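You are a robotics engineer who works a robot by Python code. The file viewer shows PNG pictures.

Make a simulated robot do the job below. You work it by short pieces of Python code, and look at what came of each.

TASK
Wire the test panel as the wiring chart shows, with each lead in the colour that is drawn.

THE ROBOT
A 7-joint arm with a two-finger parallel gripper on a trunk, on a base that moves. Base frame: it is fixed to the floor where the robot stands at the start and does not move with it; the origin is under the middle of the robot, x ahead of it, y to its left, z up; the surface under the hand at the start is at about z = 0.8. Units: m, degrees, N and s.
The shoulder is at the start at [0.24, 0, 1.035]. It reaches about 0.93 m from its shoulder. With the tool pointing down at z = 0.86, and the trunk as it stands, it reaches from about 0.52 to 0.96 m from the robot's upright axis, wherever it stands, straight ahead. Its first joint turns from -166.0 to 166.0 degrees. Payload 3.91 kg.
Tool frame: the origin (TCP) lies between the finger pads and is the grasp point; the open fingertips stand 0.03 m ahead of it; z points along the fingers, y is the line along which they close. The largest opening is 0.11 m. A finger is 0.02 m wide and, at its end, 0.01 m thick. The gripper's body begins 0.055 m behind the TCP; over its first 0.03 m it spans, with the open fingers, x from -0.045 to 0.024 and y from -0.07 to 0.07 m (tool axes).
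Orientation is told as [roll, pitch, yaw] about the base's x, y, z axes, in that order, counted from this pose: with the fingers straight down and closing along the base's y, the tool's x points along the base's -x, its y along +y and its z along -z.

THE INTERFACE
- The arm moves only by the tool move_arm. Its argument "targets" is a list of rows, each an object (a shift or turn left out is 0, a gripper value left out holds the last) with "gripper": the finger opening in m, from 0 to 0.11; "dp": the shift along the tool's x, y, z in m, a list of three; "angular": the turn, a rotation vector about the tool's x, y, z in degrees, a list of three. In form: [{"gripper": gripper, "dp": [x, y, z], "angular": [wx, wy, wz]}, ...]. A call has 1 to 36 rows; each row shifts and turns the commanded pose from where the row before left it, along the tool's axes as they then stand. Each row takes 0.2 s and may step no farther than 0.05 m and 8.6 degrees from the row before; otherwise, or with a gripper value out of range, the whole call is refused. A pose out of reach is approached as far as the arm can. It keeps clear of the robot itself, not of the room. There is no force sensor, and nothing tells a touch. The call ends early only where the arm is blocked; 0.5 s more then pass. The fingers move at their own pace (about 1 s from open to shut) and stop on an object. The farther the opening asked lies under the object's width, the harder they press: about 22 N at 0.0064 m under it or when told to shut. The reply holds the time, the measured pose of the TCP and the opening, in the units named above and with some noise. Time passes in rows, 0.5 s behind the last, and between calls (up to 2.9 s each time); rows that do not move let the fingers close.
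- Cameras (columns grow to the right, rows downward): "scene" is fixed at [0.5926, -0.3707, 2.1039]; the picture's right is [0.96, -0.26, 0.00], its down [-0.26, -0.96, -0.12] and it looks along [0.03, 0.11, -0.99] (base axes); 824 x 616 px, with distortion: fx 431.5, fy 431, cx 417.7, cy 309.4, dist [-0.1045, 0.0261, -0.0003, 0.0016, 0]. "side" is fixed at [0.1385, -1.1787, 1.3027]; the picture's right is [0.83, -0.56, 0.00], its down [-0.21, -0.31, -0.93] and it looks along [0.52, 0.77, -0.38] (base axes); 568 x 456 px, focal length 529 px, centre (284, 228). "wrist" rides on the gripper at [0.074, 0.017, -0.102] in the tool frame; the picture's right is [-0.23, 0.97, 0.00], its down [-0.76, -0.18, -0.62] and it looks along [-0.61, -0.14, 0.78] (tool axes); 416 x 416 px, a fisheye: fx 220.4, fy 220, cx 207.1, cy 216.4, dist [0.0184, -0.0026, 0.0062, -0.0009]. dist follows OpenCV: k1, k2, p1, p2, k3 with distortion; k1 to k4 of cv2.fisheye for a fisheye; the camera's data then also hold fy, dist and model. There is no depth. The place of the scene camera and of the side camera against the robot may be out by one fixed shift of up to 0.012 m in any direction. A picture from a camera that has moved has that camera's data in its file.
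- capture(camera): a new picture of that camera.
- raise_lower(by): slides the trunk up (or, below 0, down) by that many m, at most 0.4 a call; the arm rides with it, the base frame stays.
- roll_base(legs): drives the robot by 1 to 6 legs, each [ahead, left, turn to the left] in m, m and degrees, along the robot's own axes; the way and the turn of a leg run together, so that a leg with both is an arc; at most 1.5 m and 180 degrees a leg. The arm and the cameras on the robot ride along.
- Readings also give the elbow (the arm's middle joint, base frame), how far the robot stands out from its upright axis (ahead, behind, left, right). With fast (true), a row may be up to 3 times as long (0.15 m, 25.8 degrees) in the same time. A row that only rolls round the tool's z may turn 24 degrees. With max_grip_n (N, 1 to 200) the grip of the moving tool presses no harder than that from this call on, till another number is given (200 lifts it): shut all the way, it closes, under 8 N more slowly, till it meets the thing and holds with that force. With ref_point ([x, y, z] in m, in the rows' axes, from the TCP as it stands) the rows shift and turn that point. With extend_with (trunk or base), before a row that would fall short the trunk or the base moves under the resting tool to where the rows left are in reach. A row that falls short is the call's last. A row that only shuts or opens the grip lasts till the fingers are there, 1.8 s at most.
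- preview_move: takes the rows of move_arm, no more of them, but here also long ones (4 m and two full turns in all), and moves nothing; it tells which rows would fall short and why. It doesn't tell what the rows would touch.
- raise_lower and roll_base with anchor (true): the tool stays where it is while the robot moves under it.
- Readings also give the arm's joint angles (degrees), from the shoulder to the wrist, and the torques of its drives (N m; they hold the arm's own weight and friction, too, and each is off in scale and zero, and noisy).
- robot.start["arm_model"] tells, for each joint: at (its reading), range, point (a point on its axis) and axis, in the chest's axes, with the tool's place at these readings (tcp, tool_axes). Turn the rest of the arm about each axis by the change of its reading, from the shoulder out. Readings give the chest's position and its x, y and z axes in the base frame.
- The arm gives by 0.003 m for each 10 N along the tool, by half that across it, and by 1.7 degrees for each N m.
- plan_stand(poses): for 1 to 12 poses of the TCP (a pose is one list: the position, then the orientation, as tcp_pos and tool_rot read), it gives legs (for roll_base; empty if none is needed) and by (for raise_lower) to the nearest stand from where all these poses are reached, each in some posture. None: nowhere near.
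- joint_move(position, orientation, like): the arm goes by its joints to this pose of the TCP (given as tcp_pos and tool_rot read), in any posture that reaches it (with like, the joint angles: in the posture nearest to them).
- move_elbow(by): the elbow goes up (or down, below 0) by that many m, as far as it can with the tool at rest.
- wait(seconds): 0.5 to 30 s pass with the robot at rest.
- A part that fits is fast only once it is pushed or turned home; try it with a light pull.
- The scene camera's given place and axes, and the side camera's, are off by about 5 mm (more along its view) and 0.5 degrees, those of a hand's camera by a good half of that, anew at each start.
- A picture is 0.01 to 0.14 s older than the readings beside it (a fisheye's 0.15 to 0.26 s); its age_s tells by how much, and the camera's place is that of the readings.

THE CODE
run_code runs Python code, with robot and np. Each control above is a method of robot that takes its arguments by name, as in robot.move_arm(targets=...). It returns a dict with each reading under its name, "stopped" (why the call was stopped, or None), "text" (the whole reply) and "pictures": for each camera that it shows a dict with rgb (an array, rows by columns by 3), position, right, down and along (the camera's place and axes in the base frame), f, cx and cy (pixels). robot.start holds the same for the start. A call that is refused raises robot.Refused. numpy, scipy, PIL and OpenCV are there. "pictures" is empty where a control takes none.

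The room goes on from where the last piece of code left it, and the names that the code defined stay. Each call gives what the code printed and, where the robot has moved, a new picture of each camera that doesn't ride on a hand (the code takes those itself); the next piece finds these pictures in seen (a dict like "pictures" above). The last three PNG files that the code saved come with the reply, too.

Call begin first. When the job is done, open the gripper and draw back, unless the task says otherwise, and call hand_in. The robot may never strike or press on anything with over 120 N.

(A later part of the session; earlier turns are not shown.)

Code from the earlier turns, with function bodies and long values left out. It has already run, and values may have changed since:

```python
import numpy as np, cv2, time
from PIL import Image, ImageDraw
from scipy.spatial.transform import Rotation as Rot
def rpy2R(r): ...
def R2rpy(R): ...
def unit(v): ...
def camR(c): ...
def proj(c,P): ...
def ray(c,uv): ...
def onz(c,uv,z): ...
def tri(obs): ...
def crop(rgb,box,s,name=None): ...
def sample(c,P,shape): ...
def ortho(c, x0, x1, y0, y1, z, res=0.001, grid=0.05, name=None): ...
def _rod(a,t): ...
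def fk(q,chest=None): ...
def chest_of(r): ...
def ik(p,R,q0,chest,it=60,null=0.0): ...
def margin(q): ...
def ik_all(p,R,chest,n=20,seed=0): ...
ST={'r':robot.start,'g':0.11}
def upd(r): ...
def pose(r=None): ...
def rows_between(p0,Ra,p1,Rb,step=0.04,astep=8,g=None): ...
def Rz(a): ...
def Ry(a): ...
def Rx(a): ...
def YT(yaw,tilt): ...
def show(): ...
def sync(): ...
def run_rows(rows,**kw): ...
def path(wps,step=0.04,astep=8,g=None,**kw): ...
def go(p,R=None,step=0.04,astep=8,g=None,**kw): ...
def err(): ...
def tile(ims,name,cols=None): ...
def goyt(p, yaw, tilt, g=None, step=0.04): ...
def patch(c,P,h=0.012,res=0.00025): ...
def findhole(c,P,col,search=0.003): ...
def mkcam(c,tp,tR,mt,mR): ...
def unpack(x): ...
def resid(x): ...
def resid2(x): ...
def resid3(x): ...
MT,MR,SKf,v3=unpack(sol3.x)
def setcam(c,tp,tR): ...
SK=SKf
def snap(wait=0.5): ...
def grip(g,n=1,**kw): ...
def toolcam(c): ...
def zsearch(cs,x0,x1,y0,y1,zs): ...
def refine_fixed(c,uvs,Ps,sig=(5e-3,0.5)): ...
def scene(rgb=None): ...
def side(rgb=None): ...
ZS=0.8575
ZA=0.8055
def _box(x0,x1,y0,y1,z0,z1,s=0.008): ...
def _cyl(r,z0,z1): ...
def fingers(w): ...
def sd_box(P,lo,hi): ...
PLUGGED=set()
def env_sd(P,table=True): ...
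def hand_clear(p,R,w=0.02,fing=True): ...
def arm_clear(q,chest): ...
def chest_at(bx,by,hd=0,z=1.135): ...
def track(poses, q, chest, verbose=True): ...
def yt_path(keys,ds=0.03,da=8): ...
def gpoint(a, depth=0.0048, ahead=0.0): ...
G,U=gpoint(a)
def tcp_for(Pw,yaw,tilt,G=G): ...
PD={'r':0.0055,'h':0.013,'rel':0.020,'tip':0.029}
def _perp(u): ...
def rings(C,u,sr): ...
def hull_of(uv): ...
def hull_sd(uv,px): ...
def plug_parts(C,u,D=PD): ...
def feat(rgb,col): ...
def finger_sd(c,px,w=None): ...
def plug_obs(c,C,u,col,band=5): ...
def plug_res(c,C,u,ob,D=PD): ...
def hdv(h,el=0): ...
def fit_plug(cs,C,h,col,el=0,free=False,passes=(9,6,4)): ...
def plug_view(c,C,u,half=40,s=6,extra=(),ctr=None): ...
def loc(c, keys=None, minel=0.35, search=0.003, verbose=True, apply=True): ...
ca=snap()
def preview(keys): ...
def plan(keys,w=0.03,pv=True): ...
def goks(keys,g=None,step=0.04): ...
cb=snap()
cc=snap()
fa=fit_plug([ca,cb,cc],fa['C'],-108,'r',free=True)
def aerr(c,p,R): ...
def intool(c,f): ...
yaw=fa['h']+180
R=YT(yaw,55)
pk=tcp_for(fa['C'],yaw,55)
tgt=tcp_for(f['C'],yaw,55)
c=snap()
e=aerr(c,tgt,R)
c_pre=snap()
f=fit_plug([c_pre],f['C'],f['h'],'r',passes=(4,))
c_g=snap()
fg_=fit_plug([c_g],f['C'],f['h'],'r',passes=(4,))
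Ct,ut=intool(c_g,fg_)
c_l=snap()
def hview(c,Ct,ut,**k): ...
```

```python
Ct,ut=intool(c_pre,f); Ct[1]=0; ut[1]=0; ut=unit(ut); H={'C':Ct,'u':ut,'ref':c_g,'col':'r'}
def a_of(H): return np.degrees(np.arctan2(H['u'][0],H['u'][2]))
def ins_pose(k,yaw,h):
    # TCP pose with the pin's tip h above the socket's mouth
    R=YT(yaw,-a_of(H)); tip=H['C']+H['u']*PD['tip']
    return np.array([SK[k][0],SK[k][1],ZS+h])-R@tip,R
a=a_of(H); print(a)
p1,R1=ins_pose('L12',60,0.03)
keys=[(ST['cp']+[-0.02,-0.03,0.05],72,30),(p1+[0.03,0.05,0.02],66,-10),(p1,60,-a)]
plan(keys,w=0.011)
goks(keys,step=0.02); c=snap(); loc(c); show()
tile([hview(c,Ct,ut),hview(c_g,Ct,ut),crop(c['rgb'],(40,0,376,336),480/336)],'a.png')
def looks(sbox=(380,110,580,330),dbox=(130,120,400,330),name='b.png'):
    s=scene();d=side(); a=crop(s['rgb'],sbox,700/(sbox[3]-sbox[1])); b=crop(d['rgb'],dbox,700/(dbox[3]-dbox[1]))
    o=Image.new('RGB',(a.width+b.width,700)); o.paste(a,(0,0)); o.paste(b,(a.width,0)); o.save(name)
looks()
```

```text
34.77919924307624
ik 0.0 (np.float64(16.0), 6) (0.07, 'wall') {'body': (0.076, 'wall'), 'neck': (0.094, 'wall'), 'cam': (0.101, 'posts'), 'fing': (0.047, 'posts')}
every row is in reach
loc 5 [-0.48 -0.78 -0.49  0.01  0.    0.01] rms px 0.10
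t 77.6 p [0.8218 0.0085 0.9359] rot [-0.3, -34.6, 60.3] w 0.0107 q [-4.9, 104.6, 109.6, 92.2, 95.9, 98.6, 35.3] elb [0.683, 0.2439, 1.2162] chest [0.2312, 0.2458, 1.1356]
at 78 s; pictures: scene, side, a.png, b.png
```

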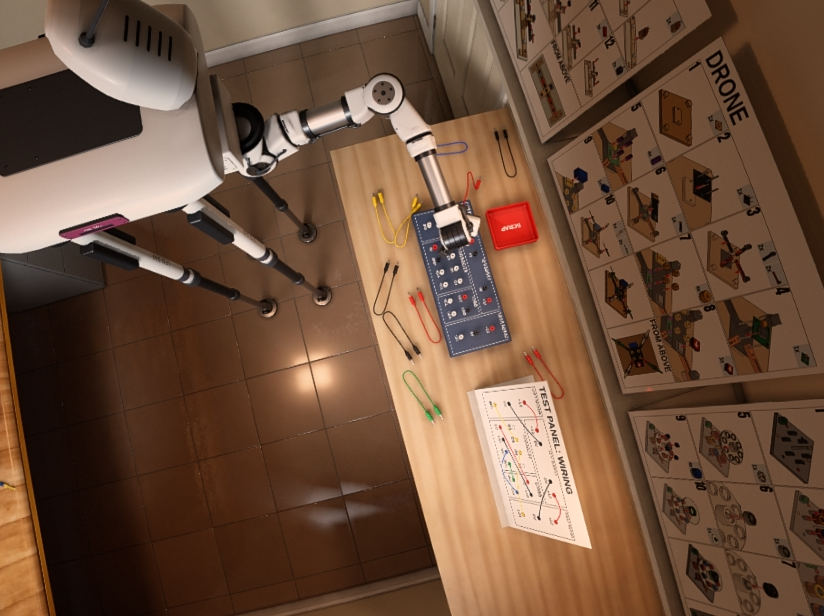

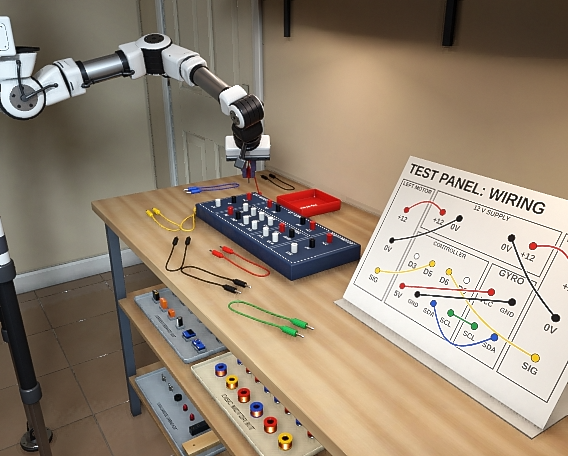

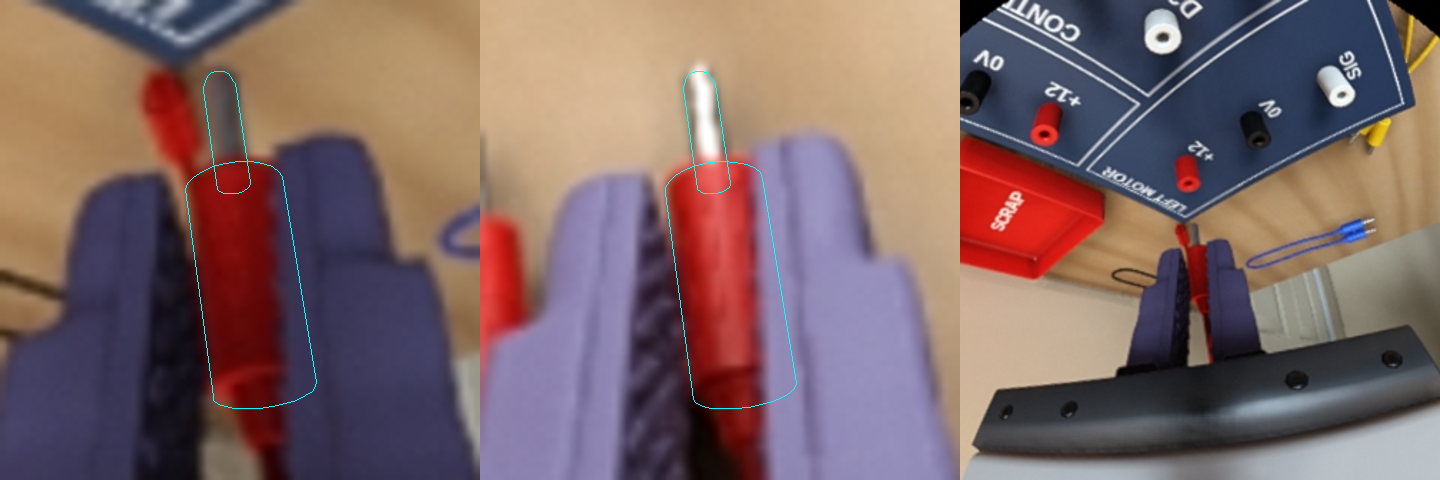

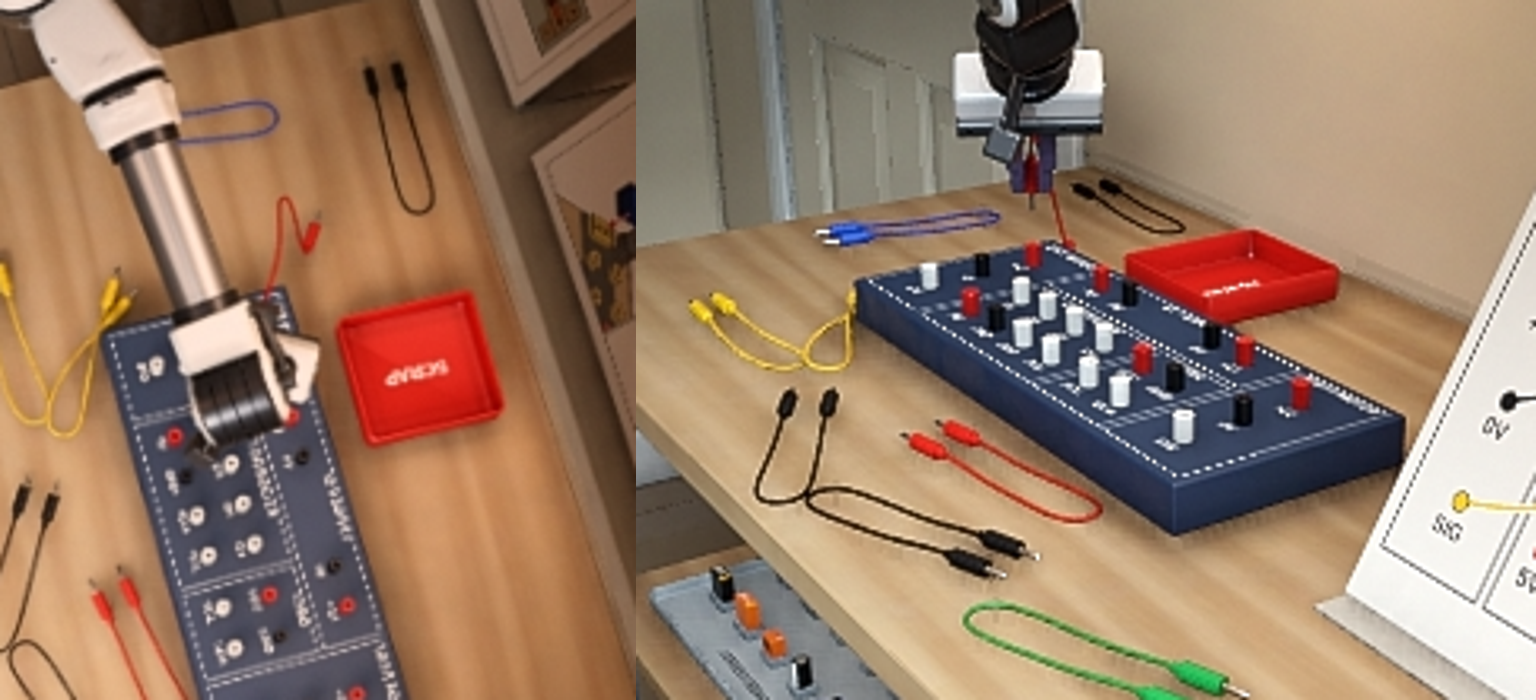

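```python
def tipw(c): return c['P']+c['R']@(H['C']+H['u']*PD['tip'])
def force(r,tau0):
    p,R,pts,axs=fk(np.array(r['joint angles']),chest_of(r)); pt=p+R@[0,0,0.03]; J=np.cross(axs,pt-pts)
    W=1/np.array([.25,.3,.2,.2,.06,.04,.04]); return -np.linalg.lstsq(J*W[:,None],(np.array(r['joint torques'])-tau0)*W,rcond=None)[0]
def sockview(c,k,half=32,s=7):
    S=np.array([SK[k][0],SK[k][1],ZS]); ex=[rings(S,np.array([0,0,1.]),[(0,0.0066)]),rings(S,np.array([0,0,1.]),[(0,0.0022)])]
    return plug_view(c,c['P']+c['R']@H['C'],c['R']@H['u'],half=half,s=s,extra=ex,ctr=c['P']+c['R']@(H['C']+H['u']*0.013))
def align(k,h=0.003,tol=0.0004,n=4,off=(0,0)):
    S=np.array([SK[k][0]+off[0],SK[k][1]+off[1],ZS+h])
    for i in range(n):
        c=snap(); loc(c,verbose=False); e=S-tipw(c); print('tip err',(e*1e3).round(2),'axis',(c['R']@H['u']).round(3))
        if np.hypot(*e[:2])<tol and abs(e[2])<0.0012 or i==n-1: break
        go(ST['cp']+e*(0.8 if np.linalg.norm(e)<0.002 else 1),step=0.008)
    return c
p2,R2=ins_pose('L12',60,0.006); go(p2,R2,step=0.01); c=align('L12')
tile([sockview(c,'L12'),crop(c['rgb'],(40,0,376,336),448/336)],'a.png')
```

```text
tip err [ 0.86  2.37 -1.88] axis [ 0.003 -0.005 -1.   ]
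tip err [0.36 0.33 0.2 ] axis [ 0.003 -0.003 -1.   ]
tip err [ 0.06 -0.6   0.21] axis [ 0.003 -0.003 -1.   ]
tip err [-0.61  0.55  0.42] axis [ 0.002 -0.005 -1.   ]
at 84 s; pictures: scene, side, a.png
```

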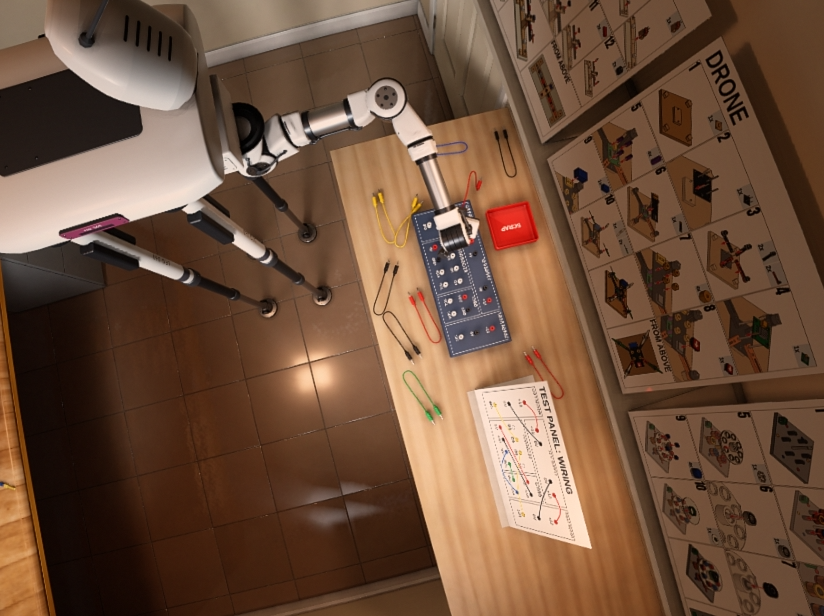

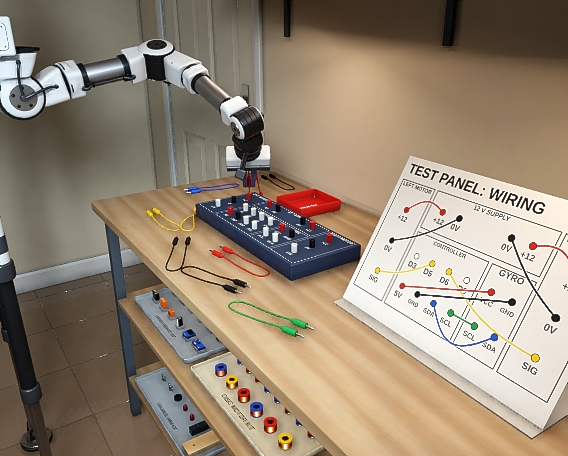

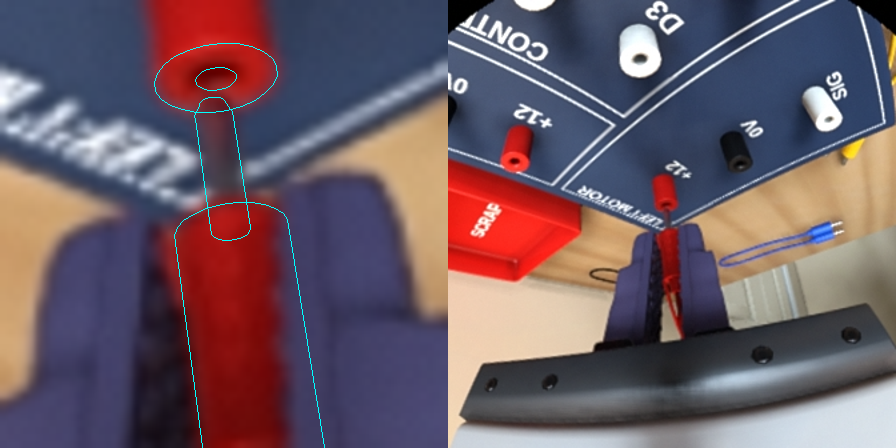

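```python
tau0=np.mean([upd(robot.wait(seconds=0.5))['joint torques'] for i in range(3)],0)
S=np.array([SK['L12'][0],SK['L12'][1],ZS]); ims=[]
go(ST['cp']+[-0.0003,0.0003,0])
for dz in [0.004,0.004,0.004,0.004,0.003]:
    go(ST['cp']+[0,0,-dz],step=0.002); c=snap(); loc(c,verbose=False); F=force(ST['r'],tau0)
    print('tip',((tipw(c)-S)*1e3).round(1),'cmd',((ST['cp']+ST['cR']@(H['C']+H['u']*PD['tip'])-S)*1e3).round(1),'F',F.round(1),c['w']); ims.append(sockview(c,'L12',s=6))
    if F[2]>12: break
tile(ims,'a.png')
```

```text
tip [ 0.2  0.6 -0.6] cmd [0.9 2.5 0.4] F [ 0.1 -0.  -0.3] 0.0107
tip [ 0.7  0.4 -3.9] cmd [ 0.9  2.5 -3.6] F [ 0.7 -0.2  2.6] 0.0107
tip [ 0.7  0.4 -7.5] cmd [ 0.9  2.5 -7.6] F [ 0.7 -0.1  3.3] 0.0107
tip [  0.7   0.5 -10.1] cmd [  0.9   2.5 -11.6] F [ 3.5 -1.   6.8] 0.0107
tip [  0.7   0.5 -11. ] cmd [  0.9   2.5 -14.6] F [1.1 0.2 9.8] 0.0107
at 92 s; pictures: scene, side, a.png
```

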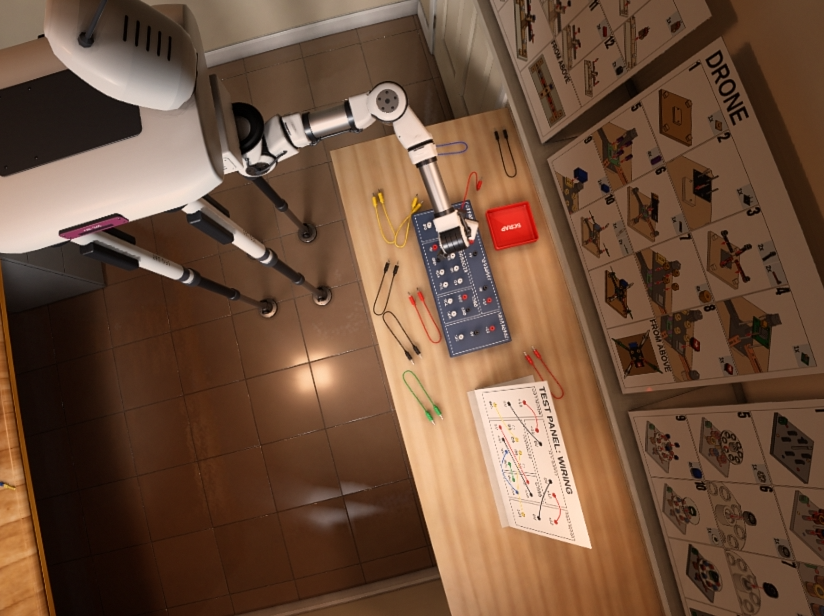

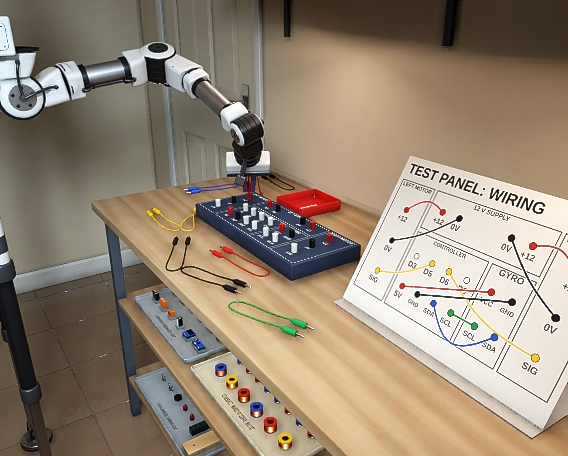

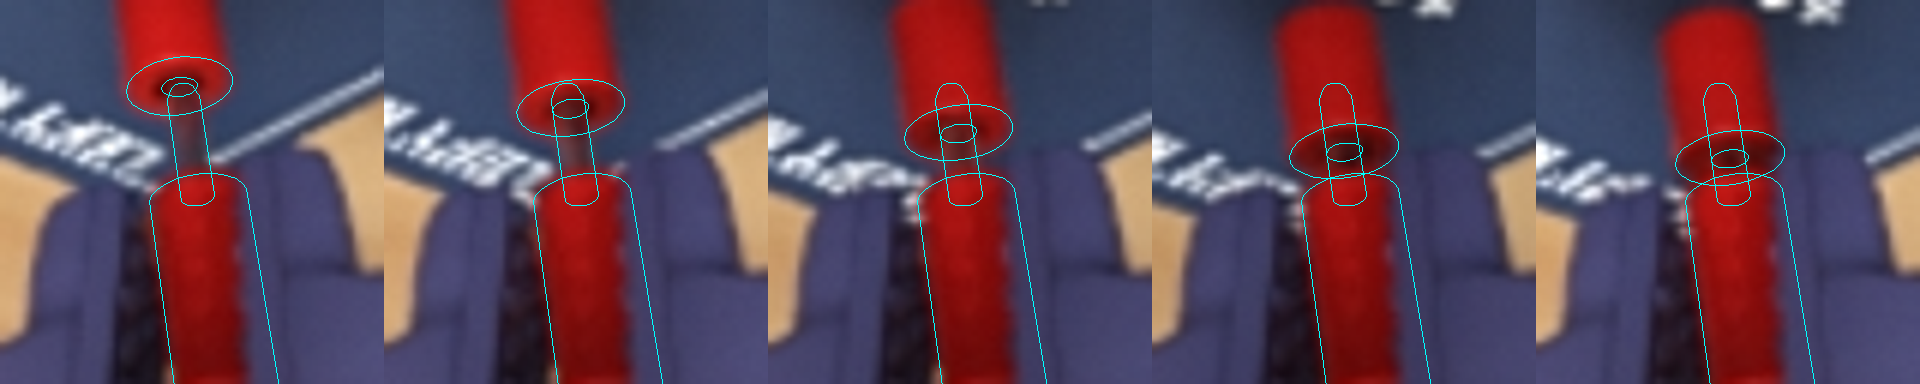

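```python
ims=[]
for dz in [0.002]*5:
    go(ST['cp']+[0,0,-dz],step=0.002); c=snap(); loc(c,verbose=False); F=force(ST['r'],tau0)
    print('tip',((tipw(c)-S)*1e3).round(1),'cmd',((ST['cp']+ST['cR']@(H['C']+H['u']*PD['tip'])-S)*1e3).round(1),'F',F.round(1),c['w']); ims.append(sockview(c,'L12',half=38,s=5))
    if F[2]>20: break
tile(ims,'a.png')
```

```text
tip [  0.7   0.6 -11.7] cmd [  0.9   2.5 -16.6] F [ 0.8  0.8 12.2] 0.0107
tip [  0.6   0.5 -14.8] cmd [  0.9   2.5 -18.6] F [0.9 0.5 9.1] 0.0107
tip [  0.7   0.5 -15.8] cmd [  0.9   2.5 -20.6] F [ 0.6  0.5 11.1] 0.0107
tip [  0.8   0.7 -15.8] cmd [  0.9   2.5 -22.6] F [ 0.3  1.1 15.2] 0.0107
tip [  0.8   0.6 -15.9] cmd [  0.9   2.5 -24.6] F [-0.1  1.4 19.5] 0.0107
at 97 s; pictures: scene, side, a.png
```

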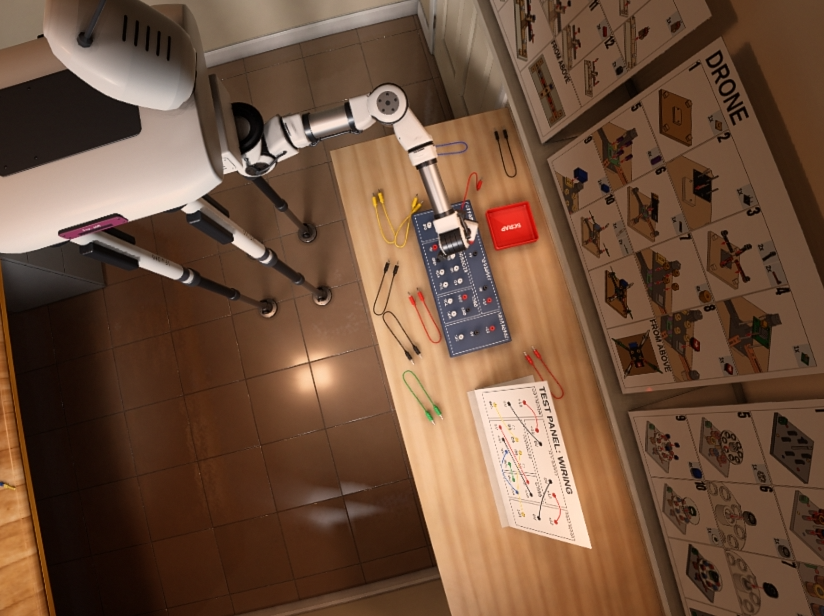

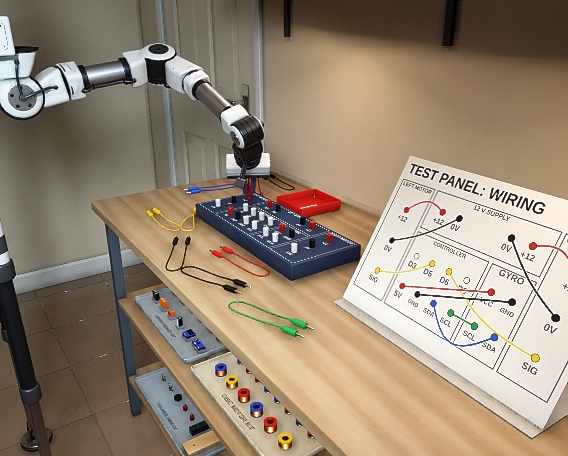

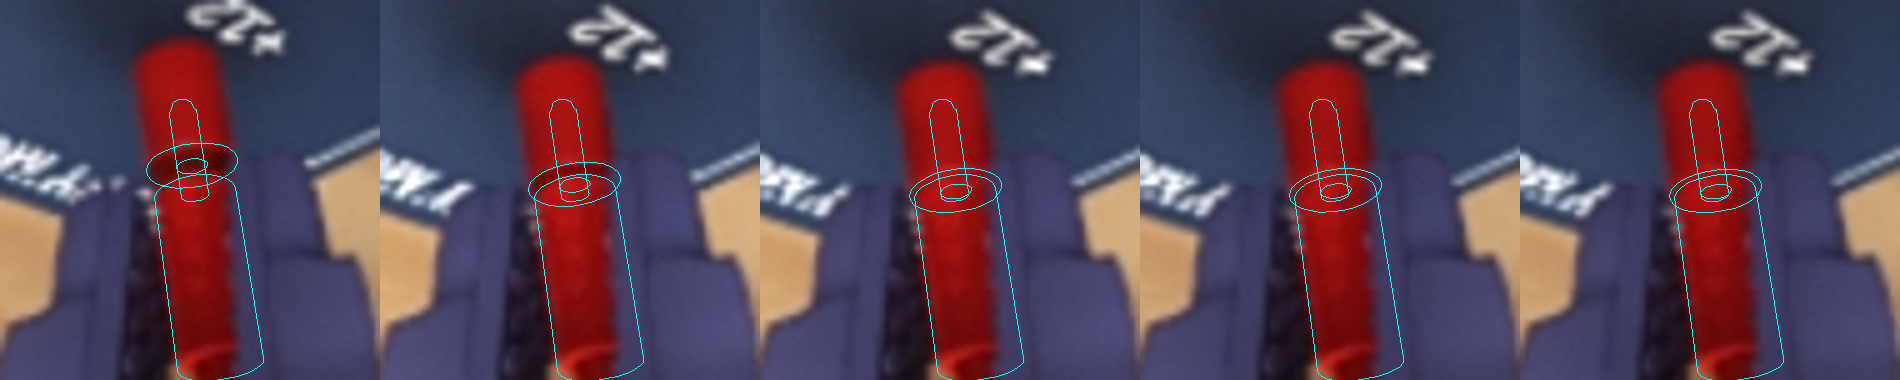

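```python
for dz in [-0.009,-0.002,0.003]:
    go(ST['cp']+[0,0,-dz],step=0.003); c=snap(); loc(c,verbose=False); F=force(ST['r'],tau0)
    print('tip',((tipw(c)-S)*1e3).round(1),'cmd',((ST['cp']+ST['cR']@(H['C']+H['u']*PD['tip'])-S)*1e3).round(1),'F',F.round(1),c['w'])
grip(0.024); PLUGGED.add('L12')
go(ST['cp']-ST['cR'][:,2]*0.05,step=0.015); ST['yt']=(60,-a); c1=snap()
goyt(ST['cp']+[-0.06,0,0.08],60,-20); c2=snap(); show()
tile([crop(x['rgb'],(40,0,376,336),2) for x in (c1,c2)],'a.png'); looks()
```

```text
tip [  0.7   0.5 -15.8] cmd [  0.9   2.5 -15.6] F [ 3.3 -1.1  2.8] 0.0107
tip [  0.6   0.5 -15.8] cmd [  0.9   2.5 -13.6] F [ 3.7 -1.4 -1.7] 0.0107
tip [  0.7   0.5 -15.8] cmd [  0.9   2.5 -16.6] F [ 3.2 -1.2  5. ] 0.0107
t 104.3 p [ 0.7467 -0.0167  1.0094] rot [-0.1, -19.8, 59.7] w 0.0238 q [-12.0, 108.7, 95.3, 103.3, 83.1, 97.9, 30.8] elb [0.6722, 0.2786, 1.2515] chest [0.2313, 0.2461, 1.1376]
at 104 s; pictures: scene, side, a.png, b.png
```

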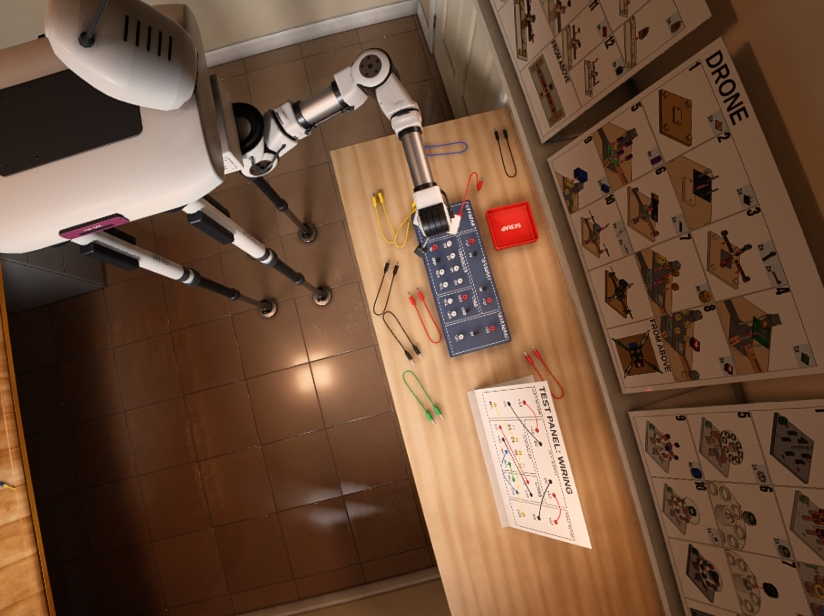

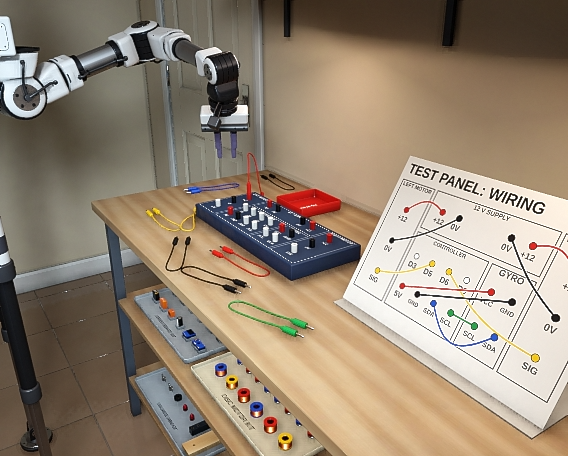

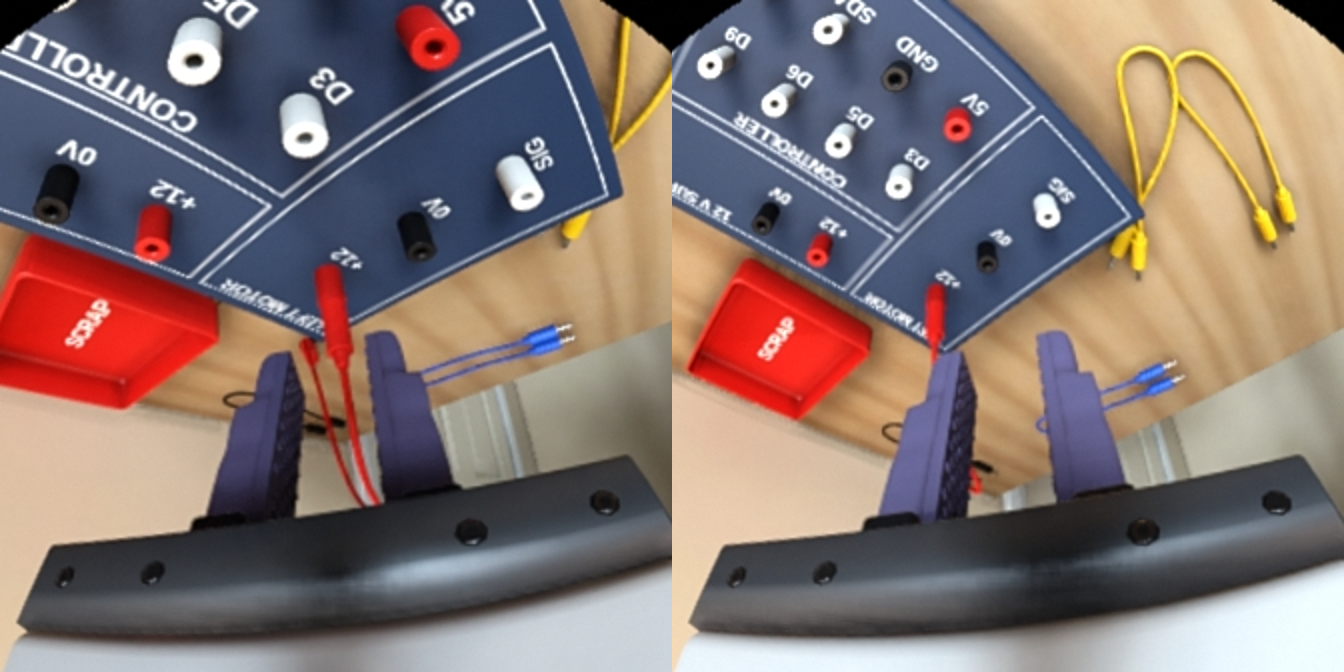

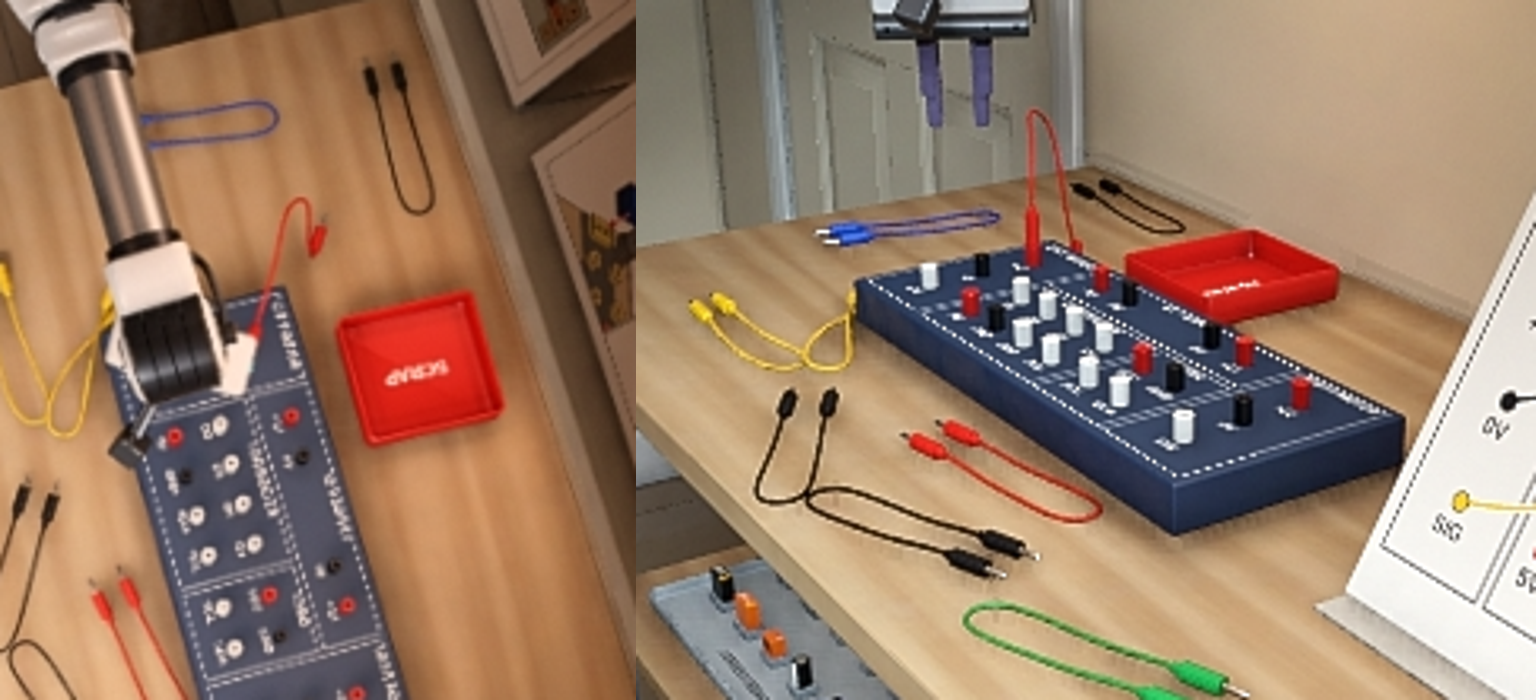

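```python
s=scene();d=side()
Pb,e=tri([(s,(479.4,184.9)),(c1,(40+309/2-0.5,350/2-0.5)),(d,(261.8,194))]); print(Pb,e)
def look_pose(P,yaw,tilt,dist,up=20):
    # TCP place such that P is seen 'up' degrees above the fingertips' direction at the distance dist from the camera
    R=YT(yaw,tilt); d=unit(np.array([0,0,0.03])-MT); d=Rot.from_rotvec(np.radians(up)*np.array([0,1,0])).apply(d)
    return np.array(P)-R@(MT+d*dist)
k1=(look_pose(Pb,-40,-20,0.21,12),-40,-20); k2=(look_pose(Pb,20,10,0.20,18),20,10)
print(k1,k2)
keys=[([0.76,0.12,1.03],10,-10),([0.82,0.22,1.0],-40,-20),k1]
plan(keys); goks(keys); v1=snap()
tile([crop(v1['rgb'],(40,0,376,336),2)],'a.png')
```

```text
[0.9365 0.1288 0.8054] [array([-0. ,  0.1]), array([0.1, 1. ]), array([-0. ,  0.5])]
(array([0.9237, 0.1485, 0.9012]), -40, -20) (array([0.982 , 0.1514, 0.8913]), 20, 10)
ik 0.0 (np.float64(6.0), 7) (0.18, 'wall') {'body': (0.101, 'posts'), 'neck': (0.158, 'posts'), 'cam': (0.154, 'table'), 'fing': (0.063, 'panel')}
every row is in reach
at 110 s; pictures: scene, side, a.png
```

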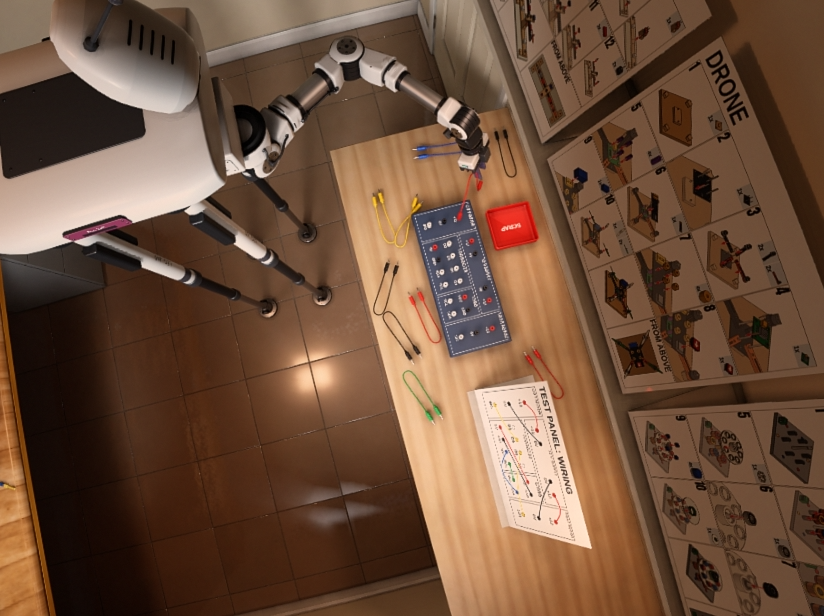

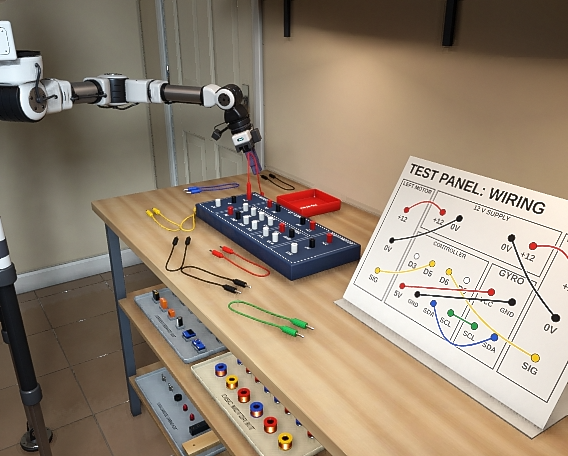

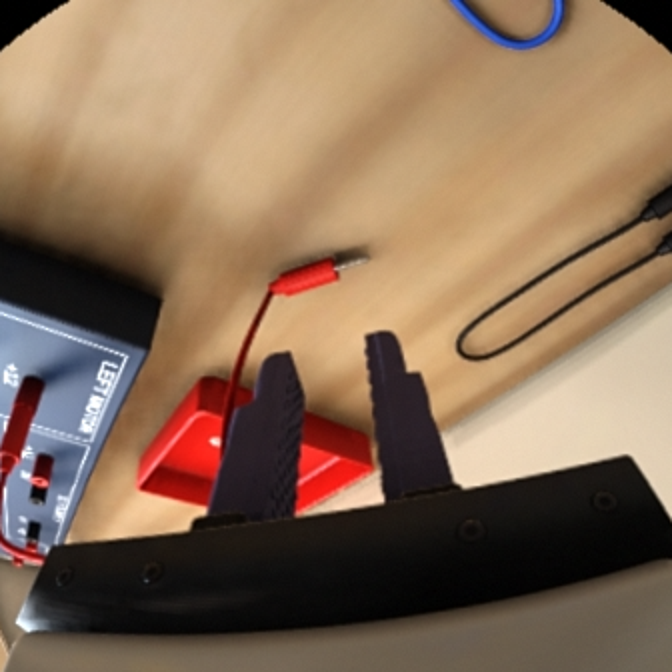

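```python
f=fit_plug([v1],Pb,52,'r'); print(f)
keys=[([0.85,0.23,0.93],-40,-20),([0.84,0.28,0.93],0,0),([0.84,0.28,0.93],230,0),([0.95,0.24,0.90],230,0),(np.r_[f['C'][:2]+0.06*f['u'][:2],0.865],f['h']+180,-15)]
plan(keys); goks(keys); v2=snap(); show()
f2=fit_plug([v2],f['C'],f['h'],'r'); print(f2)
tile([plug_view(v1,f['C'],f['u']),plug_view(v2,f2['C'],f2['u']),crop(v2['rgb'],(40,0,376,336),480/336)],'a.png')
```

```text
{'C': array([0.9357, 0.1292, 0.8054]), 'u': array([0.5472, 0.837 , 0.    ]), 'h': np.float64(56.827991758664055), 'el': np.float64(0.0), 'rms': 0.1529595141871092, 'col': 'r'}
ik 0.0 (np.float64(4.9), 7) (0.052, 'wall') {'body': (0.055, 'wall'), 'neck': (0.073, 'wall'), 'cam': (0.038, 'wall'), 'fing': (0.075, 'panel')}
every row is in reach
t 121.6 p [0.9654 0.1766 0.8644] rot [0.2, -15.0, -123.4] w 0.0238 q [-26.0, 89.2, 100.1, 56.8, 70.0, 82.0, -85.0] elb [0.6685, 0.3718, 1.1149] chest [0.2302, 0.2467, 1.1269]
{'C': array([0.934 , 0.1271, 0.8054]), 'u': array([0.5792, 0.8152, 0.    ]), 'h': np.float64(54.60709169764877), 'el': np.float64(0.0), 'rms': 0.2912697294131697, 'col': 'r'}
at 122 s; pictures: scene, side, a.png
```

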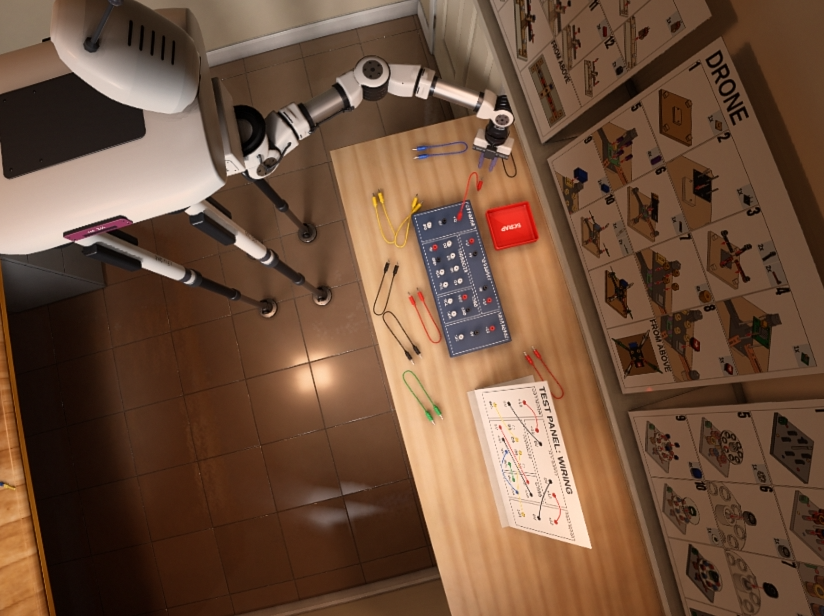

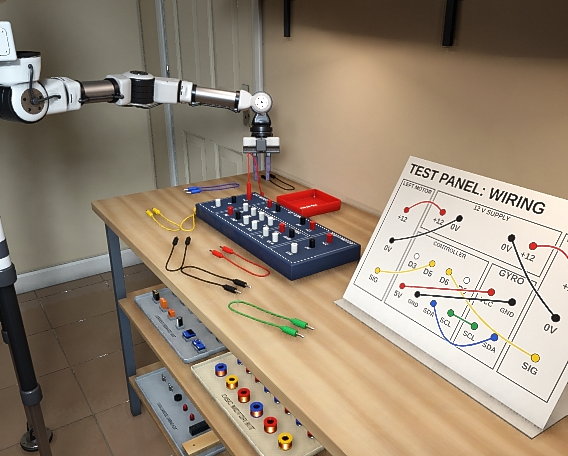

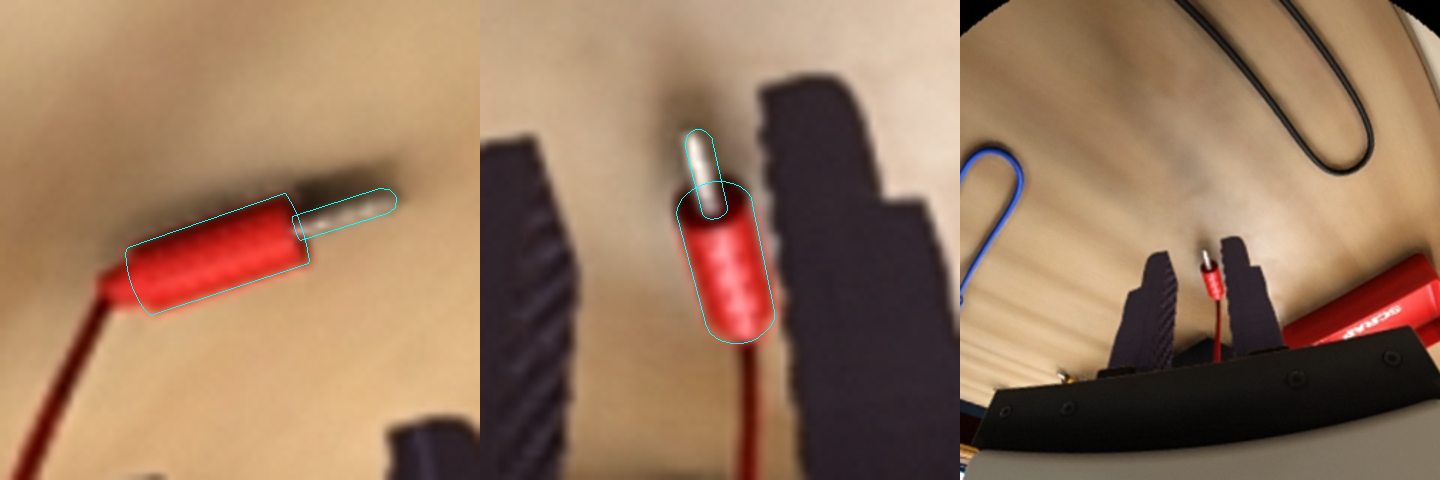

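```python
PD['r']=0.0056
def flat_pose(C,h,tilt,zc=0.0007,back=0.0):
    R=YT(h+180,tilt); u=hdv(h); low=min((R@[x,0,0.03])[2] for x in(-.01,.01))
    an=R@[-0.01*np.clip(tilt/45,-1,1),0,0.03]
    p=np.array(C,float)-an-u*back; p[2]=C[2]-0.0055+zc-low; return p,R
def fix(p,n=2,tol=0.0008,R=None):
    for i in range(n):
        c=snap(); e=np.array(p)-c['P']
        if np.linalg.norm(e)<tol or i==n-1: break
        go(ST['cp']+e,step=0.01)
    return c
C=f['C']; h=56.0; ST['yt']=(h+180,-15)
p,R=flat_pose(C,h,-15,zc=0.002)
go(p+hdv(h)*0.02+[0,0,0.015],R,step=0.02); go(p+[0,0,0.003],R,step=0.01); c=snap(); f3=fit_plug([c],C,h,'r',passes=(6,4)); print(f3)
p,R=flat_pose(f3['C'],h,-15,zc=0.001); go(ST['cp']+p-c['P'],step=0.005); grip(0.0); cg=snap(); print(cg['w'])
tile([plug_view(c,f3['C'],f3['u']),plug_view(cg,f3['C'],f3['u'])],'a.png')
Cn=np.array([0.82,0.185,ZA]); hn=0
p2,R2=flat_pose(Cn,hn,-10,zc=0.001); p3,R3=flat_pose(Cn,hn,55)
keys=[(ST['cp']+[0,0,0.02],h+180,-15),(p2+[0,0,0.02],hn+180,-15),(p2,hn+180,-15),(p3,hn+180,55)]
plan(keys)
```

```text
{'C': array([0.9351, 0.1277, 0.8054]), 'u': array([0.5596, 0.8288, 0.    ]), 'h': np.float64(55.97498798770337), 'el': np.float64(0.0), 'rms': 0.2521282497383733, 'col': 'r'}
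0.0109
ik 0.0565 (np.float64(0.0), 5) (0.082, 'wall') {'body': (0.021, 'table'), 'neck': (0.053, 'table'), 'cam': (0.067, 'wall'), 'fing': (0.046, 'panel')}
would fall short: row 9 (row 9: joint 5 at its end (1 is at the shoulder); short by 0.002 m and 5.0 degrees; another posture of the arm reaches the last pose; with extend_with the robot looks for a place from which the rows are in reach)
at 126 s; pictures: scene, side, a.png
```

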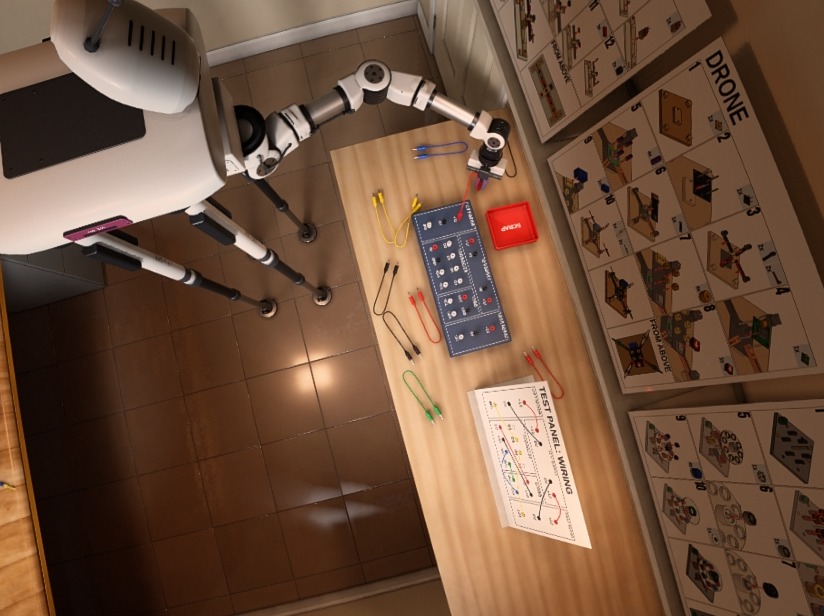

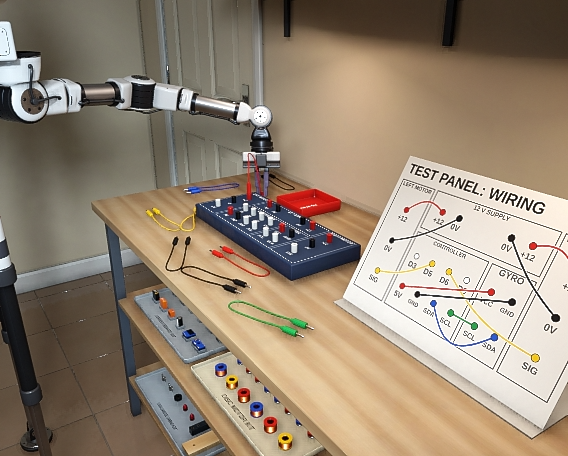

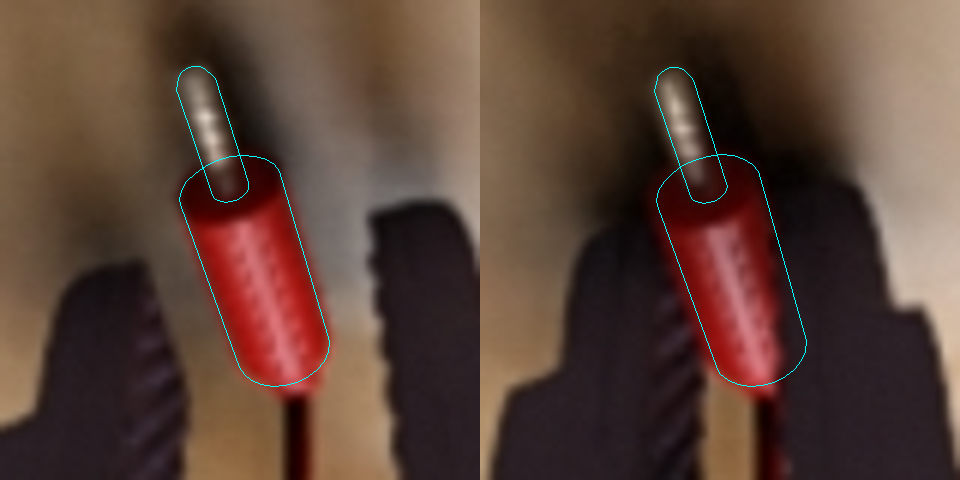

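```python
def ins_nom(k,yaw,h,a=35):
    Gc,Uc=gpoint(a); R=YT(yaw,-a); return np.array([SK[k][0],SK[k][1],ZS+h])-R@(Gc+Uc*PD['tip'])
for Cn,hn in [([0.82,0.185],-30),([0.84,0.16],-50),([0.86,0.15],-70),([0.88,0.15],-90),([0.90,0.13],-100)]:
    Cn=np.r_[Cn,ZA]; p2,R2=flat_pose(Cn,hn,-15,zc=0.001); p3,R3=flat_pose(Cn,hn,55)
    keys=[(ST['cp']+[0,0,0.02],h+180,-15),(p2+[0,0,0.02],hn+180,-15),(p2,hn+180,-15),(p3,hn+180,55),(p3+[0,0,0.06],hn+180,45),([0.89,0.05,0.95],90,0),(ins_nom('S12L',30,0.03),30,-35)]
    print(Cn,hn); plan(keys,pv=False); print(preview(keys[:4])['text'])
```

```text
[0.82   0.185  0.8055] -30
ik 0.0 (np.float64(15.8), 4) (0.047, 'table') {'body': (0.021, 'table'), 'neck': (0.053, 'table'), 'cam': (0.062, 'panel'), 'fing': (0.025, 'posts')}
every row is in reach
[0.84   0.16   0.8055] -50
ik 0.0 (np.float64(21.6), 6) (0.081, 'table') {'body': (0.021, 'table'), 'neck': (0.053, 'table'), 'cam': (0.05, 'posts'), 'fing': (0.025, 'posts')}
every row is in reach
[0.86   0.15   0.8055] -70
ik 0.0 (np.float64(21.6), 6) (0.081, 'table') {'body': (0.021, 'table'), 'neck': (0.053, 'table'), 'cam': (0.026, 'posts'), 'fing': (0.025, 'posts')}
every row is in reach
[0.88   0.15   0.8055] -90
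ik 0.0 (np.float64(21.6), 6) (0.076, 'wall') {'body': (0.021, 'table'), 'neck': (0.053, 'table'), 'cam': (0.015, 'posts'), 'fing': (0.025, 'posts')}
every row is in reach
[0.9    0.13   0.8055] -100
ik 0.0 (np.float64(21.6), 6) (0.071, 'wall') {'body': (0.021, 'table'), 'neck': (0.053, 'table'), 'cam': (0.011, 'posts'), 'fing': (0.025, 'posts')}
every row is in reach
at 126 s; pictures: scene, side
```

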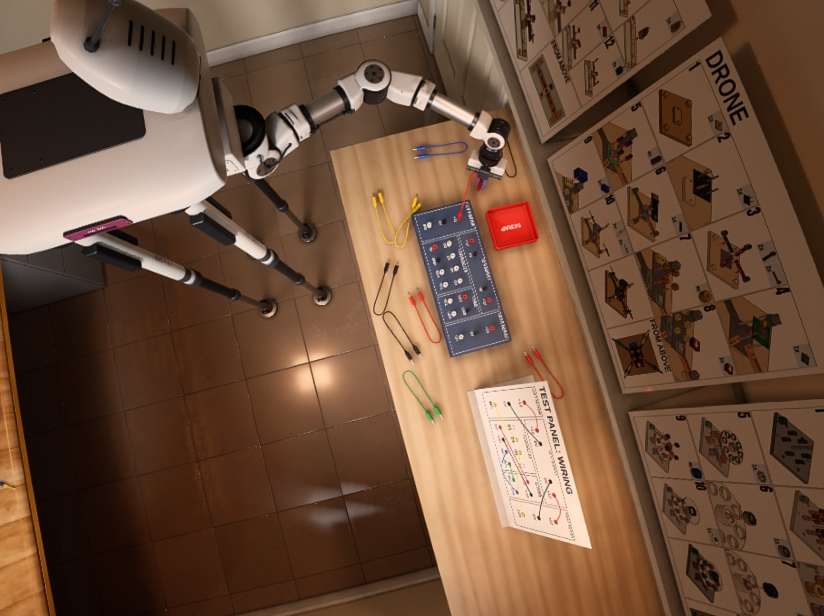

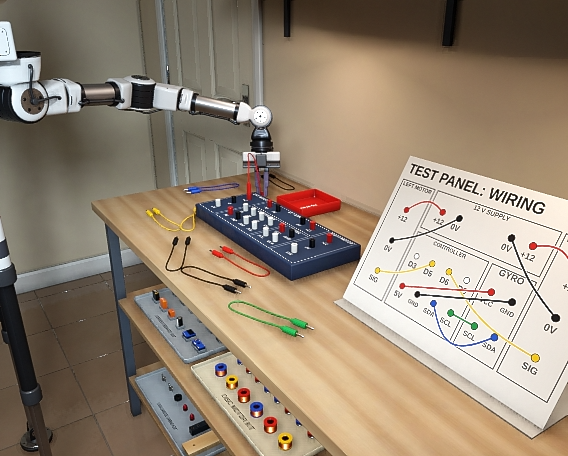

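```python
Cn=np.array([0.865,0.165,ZA]); hn=-45
p2,R2=flat_pose(Cn,hn,-15,zc=0.001)
keys=[(ST['cp']+[0,0,0.02],h+180,-15),(p2+[0,0,0.02],hn+180,-15),(p2+[0,0,0.004],hn+180,-15)]
plan(keys,pv=False); goks(keys,step=0.015); c=snap(); go(ST['cp']+p2-c['P'],step=0.004); off=ST['cp']-p2; print(off)
grip(0.0155); c0=snap(); ims=[plug_view(c0,Cn,hdv(hn))]
def pivot(C,h,t0,t1,off,zc=0.0015):
    n=int(np.ceil(abs(t1-t0)/6)); wps=[]
    for t in np.linspace(t0,t1,n+1)[1:]:
        p,R=flat_pose(C,h,t,zc); wps.append((p+off,R))
    ST['yt']=(ST['yt'][0],t1); return path(wps)
pivot(Cn,hn,-15,20,off); c=snap(); ims.append(plug_view(c,Cn,hdv(hn))); print(c['P']-flat_pose(Cn,hn,20,0.0015)[0])
pivot(Cn,hn,20,55,off); c=snap(); ims.append(plug_view(c,Cn,hdv(hn))); print(c['P']-flat_pose(Cn,hn,55,0.0015)[0])
tile(ims+[crop(c['rgb'],(40,0,376,336),480/336)],'a.png'); looks()
```

```text
ik 0.0 (np.float64(23.6), 6) (0.082, 'wall') {'body': (0.044, 'panel'), 'neck': (0.09, 'posts'), 'cam': (0.059, 'wall'), 'fing': (0.041, 'panel')}
[ 0.0002  0.0025 -0.0008]
[-0.0001  0.0003 -0.0006]
[-0.0004  0.0002 -0.0002]
at 137 s; pictures: scene, side, a.png, b.png
```

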